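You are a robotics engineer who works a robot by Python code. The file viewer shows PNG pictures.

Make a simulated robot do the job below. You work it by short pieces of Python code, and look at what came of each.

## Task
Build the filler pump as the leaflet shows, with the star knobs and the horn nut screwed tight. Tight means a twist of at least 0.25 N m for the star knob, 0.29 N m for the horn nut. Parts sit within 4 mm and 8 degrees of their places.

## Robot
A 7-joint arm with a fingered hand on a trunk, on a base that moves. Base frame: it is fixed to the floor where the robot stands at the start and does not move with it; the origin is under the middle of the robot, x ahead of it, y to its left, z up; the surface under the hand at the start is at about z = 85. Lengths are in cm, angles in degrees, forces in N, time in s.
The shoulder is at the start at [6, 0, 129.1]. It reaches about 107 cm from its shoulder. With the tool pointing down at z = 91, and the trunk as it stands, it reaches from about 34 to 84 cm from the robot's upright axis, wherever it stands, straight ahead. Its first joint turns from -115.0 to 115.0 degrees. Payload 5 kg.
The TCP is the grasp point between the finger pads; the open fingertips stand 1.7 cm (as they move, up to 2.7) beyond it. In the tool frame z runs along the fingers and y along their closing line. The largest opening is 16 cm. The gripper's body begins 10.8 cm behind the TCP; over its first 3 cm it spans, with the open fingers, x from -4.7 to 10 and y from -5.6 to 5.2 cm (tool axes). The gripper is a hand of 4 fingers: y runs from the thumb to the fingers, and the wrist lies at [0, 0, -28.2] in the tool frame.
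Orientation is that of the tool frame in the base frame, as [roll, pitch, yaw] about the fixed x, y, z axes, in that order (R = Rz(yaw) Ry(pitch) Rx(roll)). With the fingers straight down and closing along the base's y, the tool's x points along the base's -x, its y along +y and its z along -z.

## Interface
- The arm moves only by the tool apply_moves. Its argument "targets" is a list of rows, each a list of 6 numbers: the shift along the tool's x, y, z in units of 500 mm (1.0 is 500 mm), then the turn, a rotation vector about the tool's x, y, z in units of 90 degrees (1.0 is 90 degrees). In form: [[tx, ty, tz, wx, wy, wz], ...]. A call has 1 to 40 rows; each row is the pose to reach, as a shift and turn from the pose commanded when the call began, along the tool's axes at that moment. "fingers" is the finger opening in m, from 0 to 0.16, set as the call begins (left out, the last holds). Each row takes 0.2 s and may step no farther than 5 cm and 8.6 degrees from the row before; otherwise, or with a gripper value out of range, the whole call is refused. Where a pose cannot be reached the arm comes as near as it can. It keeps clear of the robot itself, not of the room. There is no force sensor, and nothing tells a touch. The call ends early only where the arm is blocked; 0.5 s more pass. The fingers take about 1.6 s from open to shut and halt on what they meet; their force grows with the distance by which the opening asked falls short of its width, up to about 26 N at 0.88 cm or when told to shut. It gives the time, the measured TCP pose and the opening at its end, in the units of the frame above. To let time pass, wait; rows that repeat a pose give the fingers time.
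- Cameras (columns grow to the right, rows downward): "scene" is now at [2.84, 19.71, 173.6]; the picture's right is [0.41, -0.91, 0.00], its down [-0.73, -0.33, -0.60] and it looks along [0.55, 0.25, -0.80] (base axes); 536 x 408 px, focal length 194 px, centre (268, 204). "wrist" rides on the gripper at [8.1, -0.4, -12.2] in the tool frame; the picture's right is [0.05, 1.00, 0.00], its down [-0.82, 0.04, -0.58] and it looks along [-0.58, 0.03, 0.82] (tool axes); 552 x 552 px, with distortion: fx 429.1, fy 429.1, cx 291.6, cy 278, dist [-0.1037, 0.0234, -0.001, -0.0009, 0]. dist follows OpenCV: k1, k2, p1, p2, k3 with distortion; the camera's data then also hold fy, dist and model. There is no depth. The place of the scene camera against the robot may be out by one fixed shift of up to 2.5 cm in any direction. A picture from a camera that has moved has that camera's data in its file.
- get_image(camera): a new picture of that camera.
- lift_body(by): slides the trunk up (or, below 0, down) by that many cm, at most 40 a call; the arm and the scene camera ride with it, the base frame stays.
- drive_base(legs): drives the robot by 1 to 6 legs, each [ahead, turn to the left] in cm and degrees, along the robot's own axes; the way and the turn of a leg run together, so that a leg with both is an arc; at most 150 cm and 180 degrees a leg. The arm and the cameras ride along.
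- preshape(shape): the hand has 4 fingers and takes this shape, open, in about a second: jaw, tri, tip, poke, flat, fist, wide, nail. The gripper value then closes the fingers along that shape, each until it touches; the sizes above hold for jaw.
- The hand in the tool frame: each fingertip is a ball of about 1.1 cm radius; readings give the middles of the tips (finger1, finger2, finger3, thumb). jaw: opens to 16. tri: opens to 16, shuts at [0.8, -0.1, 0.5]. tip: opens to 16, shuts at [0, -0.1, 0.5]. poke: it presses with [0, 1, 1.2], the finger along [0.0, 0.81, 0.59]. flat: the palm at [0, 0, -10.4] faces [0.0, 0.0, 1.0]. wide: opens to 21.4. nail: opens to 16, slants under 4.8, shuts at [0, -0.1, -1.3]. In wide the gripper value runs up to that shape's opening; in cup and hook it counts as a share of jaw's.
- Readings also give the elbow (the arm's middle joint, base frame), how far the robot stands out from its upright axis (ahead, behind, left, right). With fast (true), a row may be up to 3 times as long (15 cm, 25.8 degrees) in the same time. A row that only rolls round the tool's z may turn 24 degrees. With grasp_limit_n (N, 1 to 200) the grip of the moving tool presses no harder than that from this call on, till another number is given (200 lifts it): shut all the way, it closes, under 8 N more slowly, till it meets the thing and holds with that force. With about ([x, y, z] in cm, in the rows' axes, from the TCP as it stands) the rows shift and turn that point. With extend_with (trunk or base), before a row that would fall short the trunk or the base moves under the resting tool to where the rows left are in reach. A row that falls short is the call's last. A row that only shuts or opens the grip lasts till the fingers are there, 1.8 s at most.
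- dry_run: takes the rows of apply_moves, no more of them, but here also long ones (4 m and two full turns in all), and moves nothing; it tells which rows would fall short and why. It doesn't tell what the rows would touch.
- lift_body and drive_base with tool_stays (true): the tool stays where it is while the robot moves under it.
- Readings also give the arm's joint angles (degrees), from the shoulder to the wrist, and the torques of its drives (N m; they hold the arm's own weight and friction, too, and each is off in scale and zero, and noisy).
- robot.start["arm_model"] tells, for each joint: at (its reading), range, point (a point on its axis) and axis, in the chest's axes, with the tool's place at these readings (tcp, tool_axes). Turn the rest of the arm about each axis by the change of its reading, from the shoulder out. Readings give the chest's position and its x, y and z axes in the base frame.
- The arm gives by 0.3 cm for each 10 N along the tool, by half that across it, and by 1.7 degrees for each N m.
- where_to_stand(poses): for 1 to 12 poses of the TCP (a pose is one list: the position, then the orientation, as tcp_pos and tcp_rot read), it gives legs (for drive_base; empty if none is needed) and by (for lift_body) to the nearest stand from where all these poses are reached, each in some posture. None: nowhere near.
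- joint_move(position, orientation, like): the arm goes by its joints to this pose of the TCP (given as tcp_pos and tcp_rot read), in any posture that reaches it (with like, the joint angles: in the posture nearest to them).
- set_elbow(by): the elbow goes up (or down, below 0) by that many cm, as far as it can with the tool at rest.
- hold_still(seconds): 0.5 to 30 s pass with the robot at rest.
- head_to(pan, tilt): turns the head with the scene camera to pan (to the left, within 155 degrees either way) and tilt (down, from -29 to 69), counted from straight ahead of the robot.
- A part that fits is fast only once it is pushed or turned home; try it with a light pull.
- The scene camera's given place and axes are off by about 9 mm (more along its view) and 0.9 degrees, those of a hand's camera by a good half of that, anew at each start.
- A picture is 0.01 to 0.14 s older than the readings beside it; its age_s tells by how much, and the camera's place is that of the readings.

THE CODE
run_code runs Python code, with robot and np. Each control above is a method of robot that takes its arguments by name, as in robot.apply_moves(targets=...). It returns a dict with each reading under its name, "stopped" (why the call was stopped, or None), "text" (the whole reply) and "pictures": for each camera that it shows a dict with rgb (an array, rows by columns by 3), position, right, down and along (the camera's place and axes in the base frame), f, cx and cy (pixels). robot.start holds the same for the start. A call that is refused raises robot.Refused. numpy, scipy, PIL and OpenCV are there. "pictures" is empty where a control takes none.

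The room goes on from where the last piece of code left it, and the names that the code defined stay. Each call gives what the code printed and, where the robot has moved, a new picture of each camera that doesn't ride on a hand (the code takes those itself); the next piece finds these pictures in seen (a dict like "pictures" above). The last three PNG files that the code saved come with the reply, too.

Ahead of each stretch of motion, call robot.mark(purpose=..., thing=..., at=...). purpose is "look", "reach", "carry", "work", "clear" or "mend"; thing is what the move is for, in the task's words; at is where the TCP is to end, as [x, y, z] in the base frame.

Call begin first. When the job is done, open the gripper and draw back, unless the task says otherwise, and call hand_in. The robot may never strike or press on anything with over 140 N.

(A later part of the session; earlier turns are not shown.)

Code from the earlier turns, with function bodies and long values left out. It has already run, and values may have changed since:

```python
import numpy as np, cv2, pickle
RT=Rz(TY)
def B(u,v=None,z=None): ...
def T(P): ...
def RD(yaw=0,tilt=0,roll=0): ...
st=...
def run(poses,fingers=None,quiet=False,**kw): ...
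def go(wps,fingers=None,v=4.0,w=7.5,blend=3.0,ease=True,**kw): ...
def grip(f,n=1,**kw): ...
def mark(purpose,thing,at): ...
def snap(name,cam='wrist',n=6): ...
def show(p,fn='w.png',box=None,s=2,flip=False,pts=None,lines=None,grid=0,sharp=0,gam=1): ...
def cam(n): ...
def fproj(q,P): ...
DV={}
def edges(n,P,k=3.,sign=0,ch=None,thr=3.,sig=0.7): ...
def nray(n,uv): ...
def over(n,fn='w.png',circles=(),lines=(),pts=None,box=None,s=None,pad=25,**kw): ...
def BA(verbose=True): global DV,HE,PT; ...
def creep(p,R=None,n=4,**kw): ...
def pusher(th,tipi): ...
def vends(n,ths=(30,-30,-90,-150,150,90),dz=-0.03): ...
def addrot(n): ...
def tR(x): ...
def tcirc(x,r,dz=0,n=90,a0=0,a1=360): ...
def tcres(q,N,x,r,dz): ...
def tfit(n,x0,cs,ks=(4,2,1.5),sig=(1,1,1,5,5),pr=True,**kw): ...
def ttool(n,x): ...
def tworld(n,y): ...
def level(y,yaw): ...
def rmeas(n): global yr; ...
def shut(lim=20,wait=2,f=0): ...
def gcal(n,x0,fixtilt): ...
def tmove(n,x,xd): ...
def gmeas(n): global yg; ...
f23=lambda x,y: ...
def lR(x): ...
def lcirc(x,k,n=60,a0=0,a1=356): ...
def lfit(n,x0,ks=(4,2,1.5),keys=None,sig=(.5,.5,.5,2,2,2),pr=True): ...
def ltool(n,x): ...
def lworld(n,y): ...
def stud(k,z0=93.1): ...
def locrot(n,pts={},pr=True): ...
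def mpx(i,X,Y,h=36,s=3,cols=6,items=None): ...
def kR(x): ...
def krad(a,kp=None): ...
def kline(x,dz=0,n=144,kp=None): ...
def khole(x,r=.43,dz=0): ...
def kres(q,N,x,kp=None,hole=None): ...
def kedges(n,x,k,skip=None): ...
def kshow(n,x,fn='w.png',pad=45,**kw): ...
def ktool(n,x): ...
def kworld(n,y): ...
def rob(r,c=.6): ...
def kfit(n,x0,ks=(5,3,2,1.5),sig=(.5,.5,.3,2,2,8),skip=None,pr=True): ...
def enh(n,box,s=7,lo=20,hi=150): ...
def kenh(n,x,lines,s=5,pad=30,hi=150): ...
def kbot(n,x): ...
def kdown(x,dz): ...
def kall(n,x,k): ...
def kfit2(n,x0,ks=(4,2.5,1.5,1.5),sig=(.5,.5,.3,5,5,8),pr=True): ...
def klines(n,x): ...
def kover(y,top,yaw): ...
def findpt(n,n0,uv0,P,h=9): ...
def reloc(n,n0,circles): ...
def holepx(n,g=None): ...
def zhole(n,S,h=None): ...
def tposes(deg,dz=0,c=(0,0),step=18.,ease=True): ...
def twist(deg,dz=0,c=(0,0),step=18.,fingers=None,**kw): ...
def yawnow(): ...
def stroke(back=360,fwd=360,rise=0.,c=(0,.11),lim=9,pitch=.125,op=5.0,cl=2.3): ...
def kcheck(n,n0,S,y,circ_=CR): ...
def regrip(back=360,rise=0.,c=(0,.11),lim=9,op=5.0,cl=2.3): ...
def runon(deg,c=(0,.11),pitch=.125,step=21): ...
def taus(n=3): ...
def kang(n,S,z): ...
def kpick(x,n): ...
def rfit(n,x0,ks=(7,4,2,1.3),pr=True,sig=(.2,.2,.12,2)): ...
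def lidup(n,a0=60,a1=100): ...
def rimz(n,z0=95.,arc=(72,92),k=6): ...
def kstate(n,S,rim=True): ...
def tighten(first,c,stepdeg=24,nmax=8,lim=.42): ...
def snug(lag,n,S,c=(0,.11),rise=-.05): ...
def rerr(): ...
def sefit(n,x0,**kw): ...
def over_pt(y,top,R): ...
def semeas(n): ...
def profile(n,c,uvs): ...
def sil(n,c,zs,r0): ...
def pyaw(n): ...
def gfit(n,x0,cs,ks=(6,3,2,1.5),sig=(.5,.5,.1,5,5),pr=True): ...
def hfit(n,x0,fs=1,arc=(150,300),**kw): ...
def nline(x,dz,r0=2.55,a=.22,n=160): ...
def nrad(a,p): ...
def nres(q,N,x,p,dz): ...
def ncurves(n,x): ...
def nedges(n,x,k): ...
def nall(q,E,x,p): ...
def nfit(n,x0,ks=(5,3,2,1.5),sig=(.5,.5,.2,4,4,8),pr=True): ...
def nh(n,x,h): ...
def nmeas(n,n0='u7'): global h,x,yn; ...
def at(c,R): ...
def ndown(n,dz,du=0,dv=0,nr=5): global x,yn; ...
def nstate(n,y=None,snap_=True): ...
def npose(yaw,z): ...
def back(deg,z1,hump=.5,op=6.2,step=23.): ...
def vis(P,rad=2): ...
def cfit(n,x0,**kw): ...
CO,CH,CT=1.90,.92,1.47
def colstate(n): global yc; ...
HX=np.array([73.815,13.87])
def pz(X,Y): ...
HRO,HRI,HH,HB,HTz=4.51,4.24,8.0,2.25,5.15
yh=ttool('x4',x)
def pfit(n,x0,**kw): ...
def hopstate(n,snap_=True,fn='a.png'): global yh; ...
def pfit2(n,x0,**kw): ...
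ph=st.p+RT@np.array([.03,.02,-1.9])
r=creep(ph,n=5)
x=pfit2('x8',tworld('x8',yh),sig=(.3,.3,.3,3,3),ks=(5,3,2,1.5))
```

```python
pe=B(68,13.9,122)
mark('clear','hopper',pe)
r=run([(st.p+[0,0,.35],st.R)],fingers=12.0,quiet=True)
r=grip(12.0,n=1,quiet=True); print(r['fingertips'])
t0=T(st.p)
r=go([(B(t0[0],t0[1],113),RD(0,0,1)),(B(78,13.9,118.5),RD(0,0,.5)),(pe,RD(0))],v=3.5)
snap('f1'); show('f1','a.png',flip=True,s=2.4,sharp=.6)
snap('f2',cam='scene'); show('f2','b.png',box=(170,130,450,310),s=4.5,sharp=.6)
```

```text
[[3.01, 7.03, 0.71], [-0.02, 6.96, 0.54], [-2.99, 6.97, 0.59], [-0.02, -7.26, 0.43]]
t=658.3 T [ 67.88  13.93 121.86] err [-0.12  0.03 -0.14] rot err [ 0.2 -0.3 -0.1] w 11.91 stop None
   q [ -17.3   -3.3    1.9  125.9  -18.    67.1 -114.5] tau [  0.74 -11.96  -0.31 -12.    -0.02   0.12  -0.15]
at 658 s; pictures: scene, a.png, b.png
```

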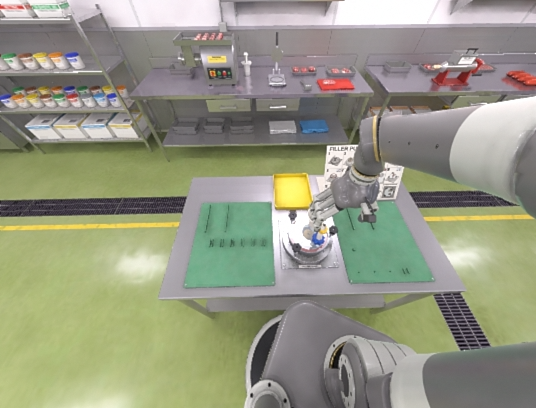

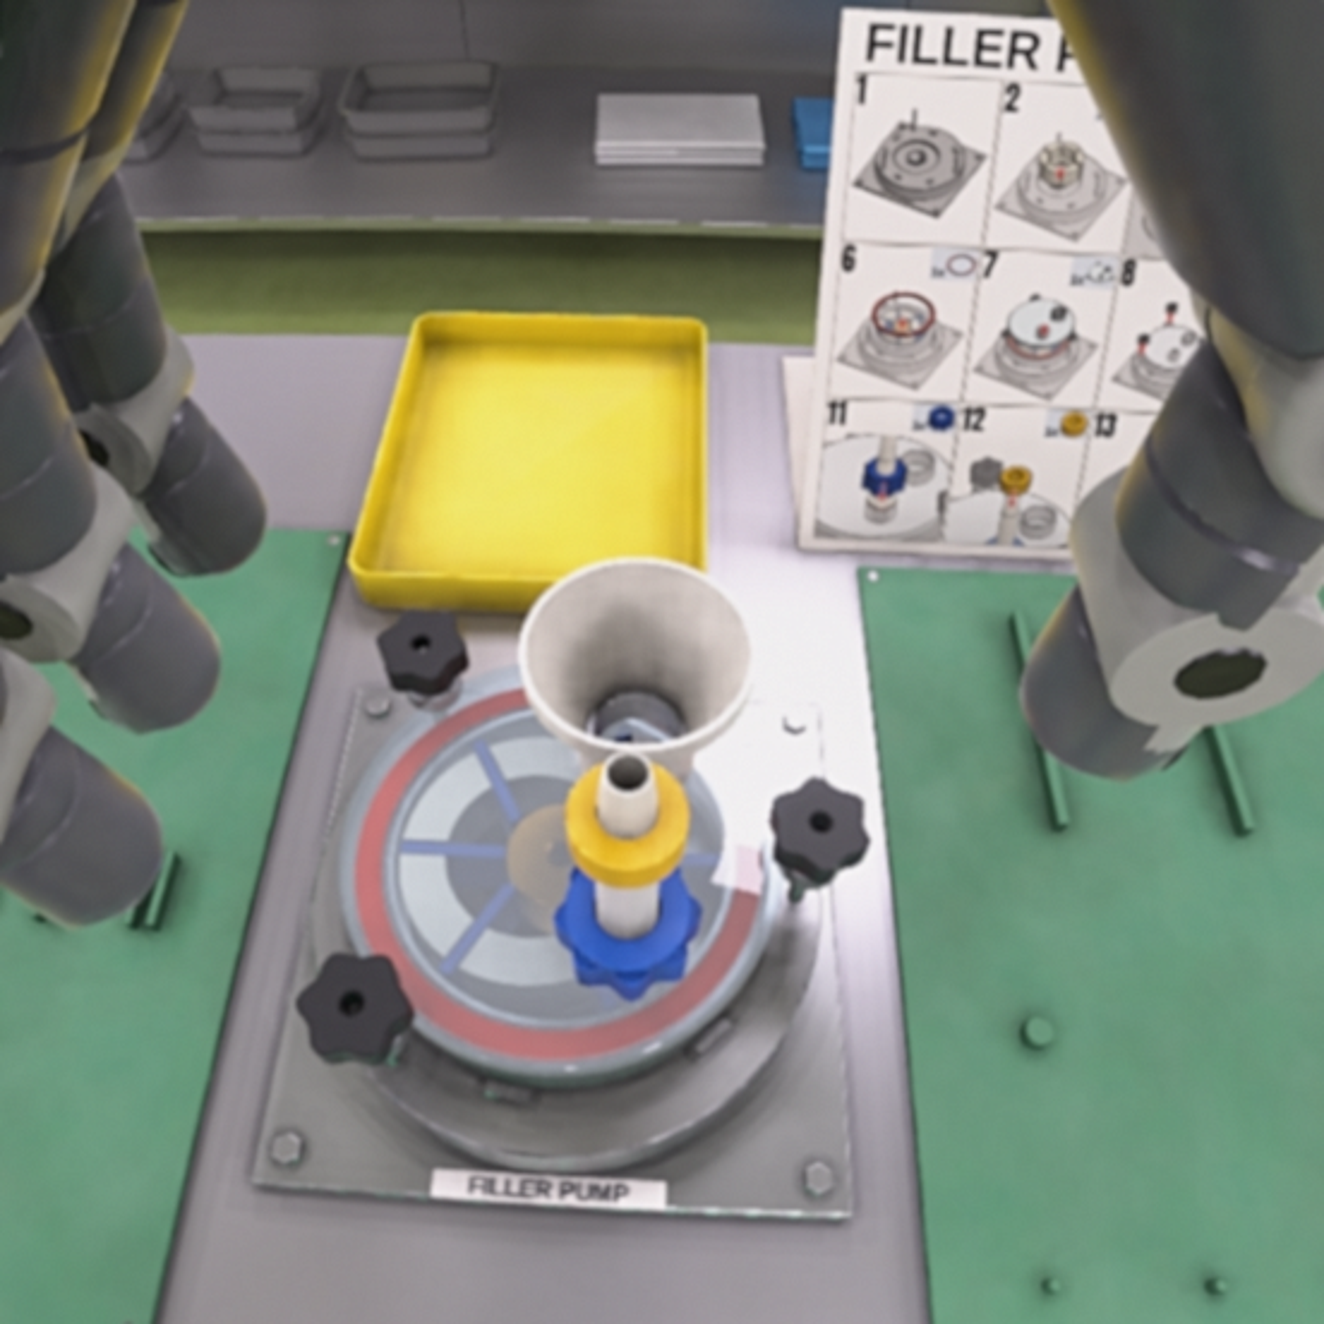

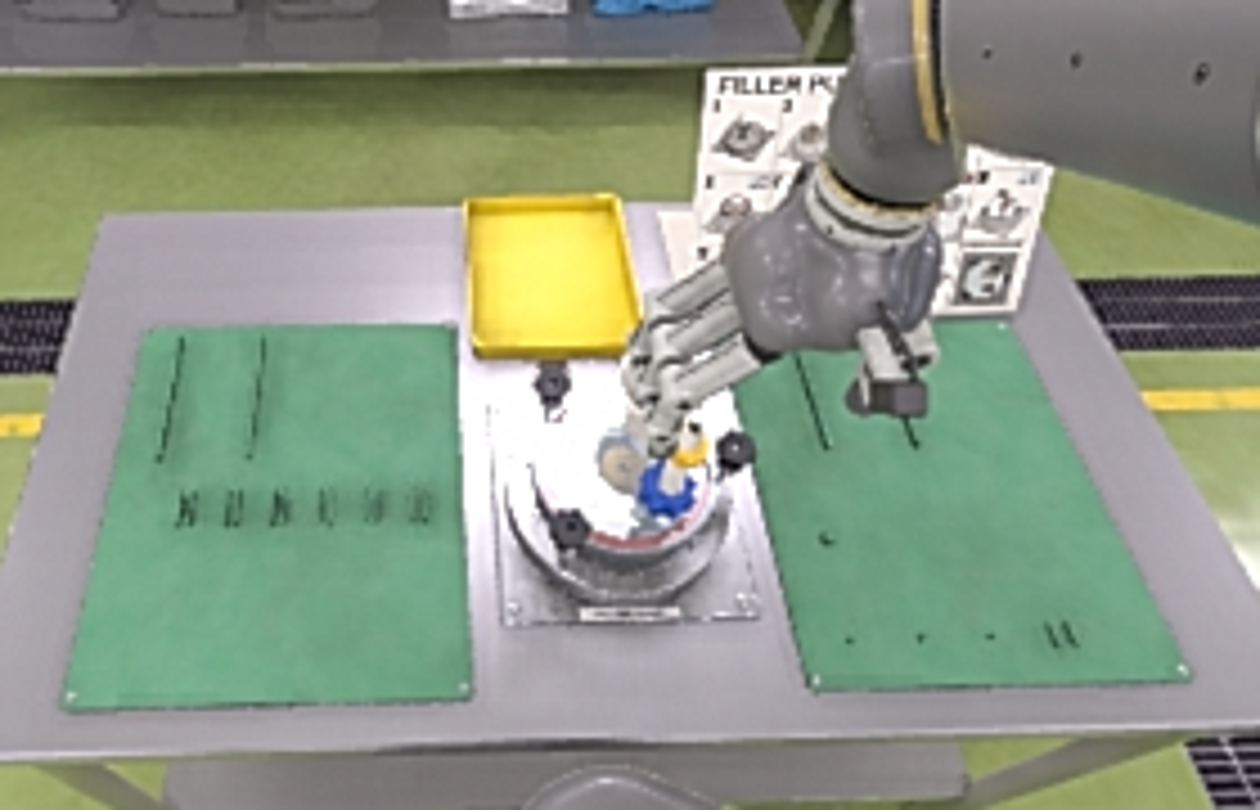

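```python
DV.pop('f1',None); locrot('f1')
xh=gfit('f1',np.r_[82.38,13.86,102.22,0,0],[(HRI,0,[(-70,70),(100,150),(210,260)],dict(ch=(1,1,1),sign=-1))],sig=(.1,.1,.5,3,3),ks=(3,2,1.5))
xc=gfit('f1',np.r_[HX,105.38,0,0],[(CO,0,[(35,90),(270,325)],dict(ch=(1,1,-2),sign=0)),(CO,-CT,[(125,235)],dict(ch=(1,0,-1),sign=0))],sig=(.05,.05,.5,2,2),ks=(3,2,1.5))
L=[tcirc(np.r_[82.38,13.86,102.22,0,0],HRO),tcirc(np.r_[HX,105.36,0,0],CO),tcirc(np.r_[HX,107.87,0,0],.74),tcirc(np.r_[HX,97.56,0,0],2.29,a0=100,a1=260)]
for k in ('kR','kFL','kNL'):
    best=None
    for a in (0,20,40):
        xk=kfit('f1',np.r_[PT[k][:2],96.82,0,0,a],sig=(.05,.05,.5,1,1,20),pr=False)
        s=np.median(np.abs(kres(cam('f1'),nray('f1',edges('f1',kline(xk)[:-1],2,thr=2.)),xk)))
        if best is None or s<best[0]: best=(s,xk)
    print(k,np.round(best[1],2),round(best[0],2)); L.append(kline(best[1]))
over('f1','a.png',lines=L,pad=30,s=4,sharp=.7)
```

```text
dv f1 [-0.1   0.    0.25  0.01 -0.01  0.03]
fit f1 [82.431, 13.821, 102.215, -0.244, 0.796] [(59, 0.05)]
fit f1 [73.88, 13.902, 105.36, -0.113, -0.422] [(26, 0.08), (27, 0.2)]
kR [78.03  6.34 96.82  0.09  1.81  2.02] 0.13
kFL [86.17 23.62 96.92 -0.87  0.11 23.74] 0.2
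kNL [69.98 23.69 97.02 -0.66 -0.01 31.05] 0.12
at 658 s; pictures: a.png
```

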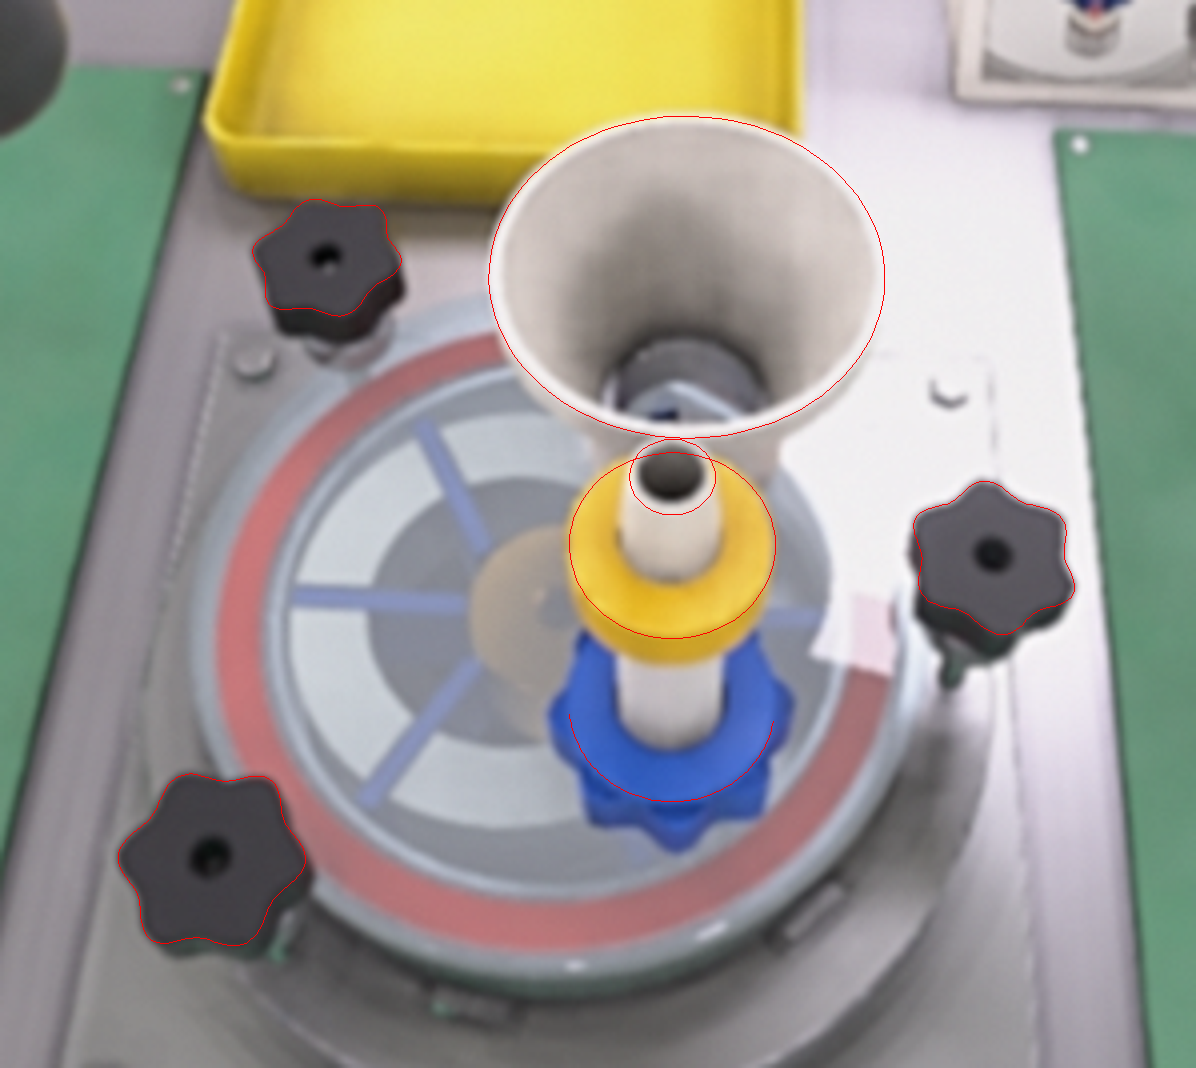

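```python
for k in ('kR','kFL','kNL'):
    for n in ['z0','z1','z2','z3','z4','z5','z6','z7','z8','y6','y7','y9','x5','x8']:
        q=cam(n); P=np.r_[PT[k][:2],96.82]
        if (P-q['position'])@q['along']<3 or ((P-q['position'])@q['along'])/np.linalg.norm(P-q['position'])<.72: continue
        uv=fproj(q,P[None])[0]
        if not (45<uv.min() and uv.max()<510): continue
        best=None
        try:
            for a in (0,20,40):
                xk=kfit(n,np.r_[P,0,0,a],sig=(.03,.03,.5,.5,.5,20),pr=False)
                E=edges(n,kline(xk)[:-1],2,thr=2.); s=np.median(np.abs(kres(q,nray(n,E),xk)))
                if best is None or s<best[0]: best=(s,xk,len(E))
            if best[0]<.3 and best[2]>90: print(k,n,np.round(best[1],2),'lobe %.1f'%(best[1][5]%60),round(best[0],2),best[2])
        except Exception as e: pass
```

```text
kR z2 [78.02  6.34 96.94 -0.12  1.86  2.16] lobe 2.2 0.28 130
kR z6 [77.94  6.35 96.93  0.12 -0.83  3.9 ] lobe 3.9 0.27 95
kR x5 [77.98  6.4  97.03  0.41  0.04  2.49] lobe 2.5 0.18 137
kR x8 [77.95  6.43 97.03 -0.57 -0.36 62.69] lobe 2.7 0.11 114
kFL z0 [86.31 23.52 96.67  0.15 -0.3  24.09] lobe 24.1 0.18 131
kFL z1 [86.18 23.65 96.91 -0.39  0.06 24.09] lobe 24.1 0.22 133
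kFL z2 [86.18 23.63 96.92  0.17 -0.22 23.75] lobe 23.7 0.24 114
kFL z5 [86.18 23.62 96.94  0.12 -0.67 23.77] lobe 23.8 0.12 95
kNL z4 [70.01 23.7  96.92 -0.03 -0.85 30.31] lobe 30.3 0.21 110
at 658 s; pictures: none, as the robot has not moved
```

Request:
hand_in()

```text
Handed in.
```

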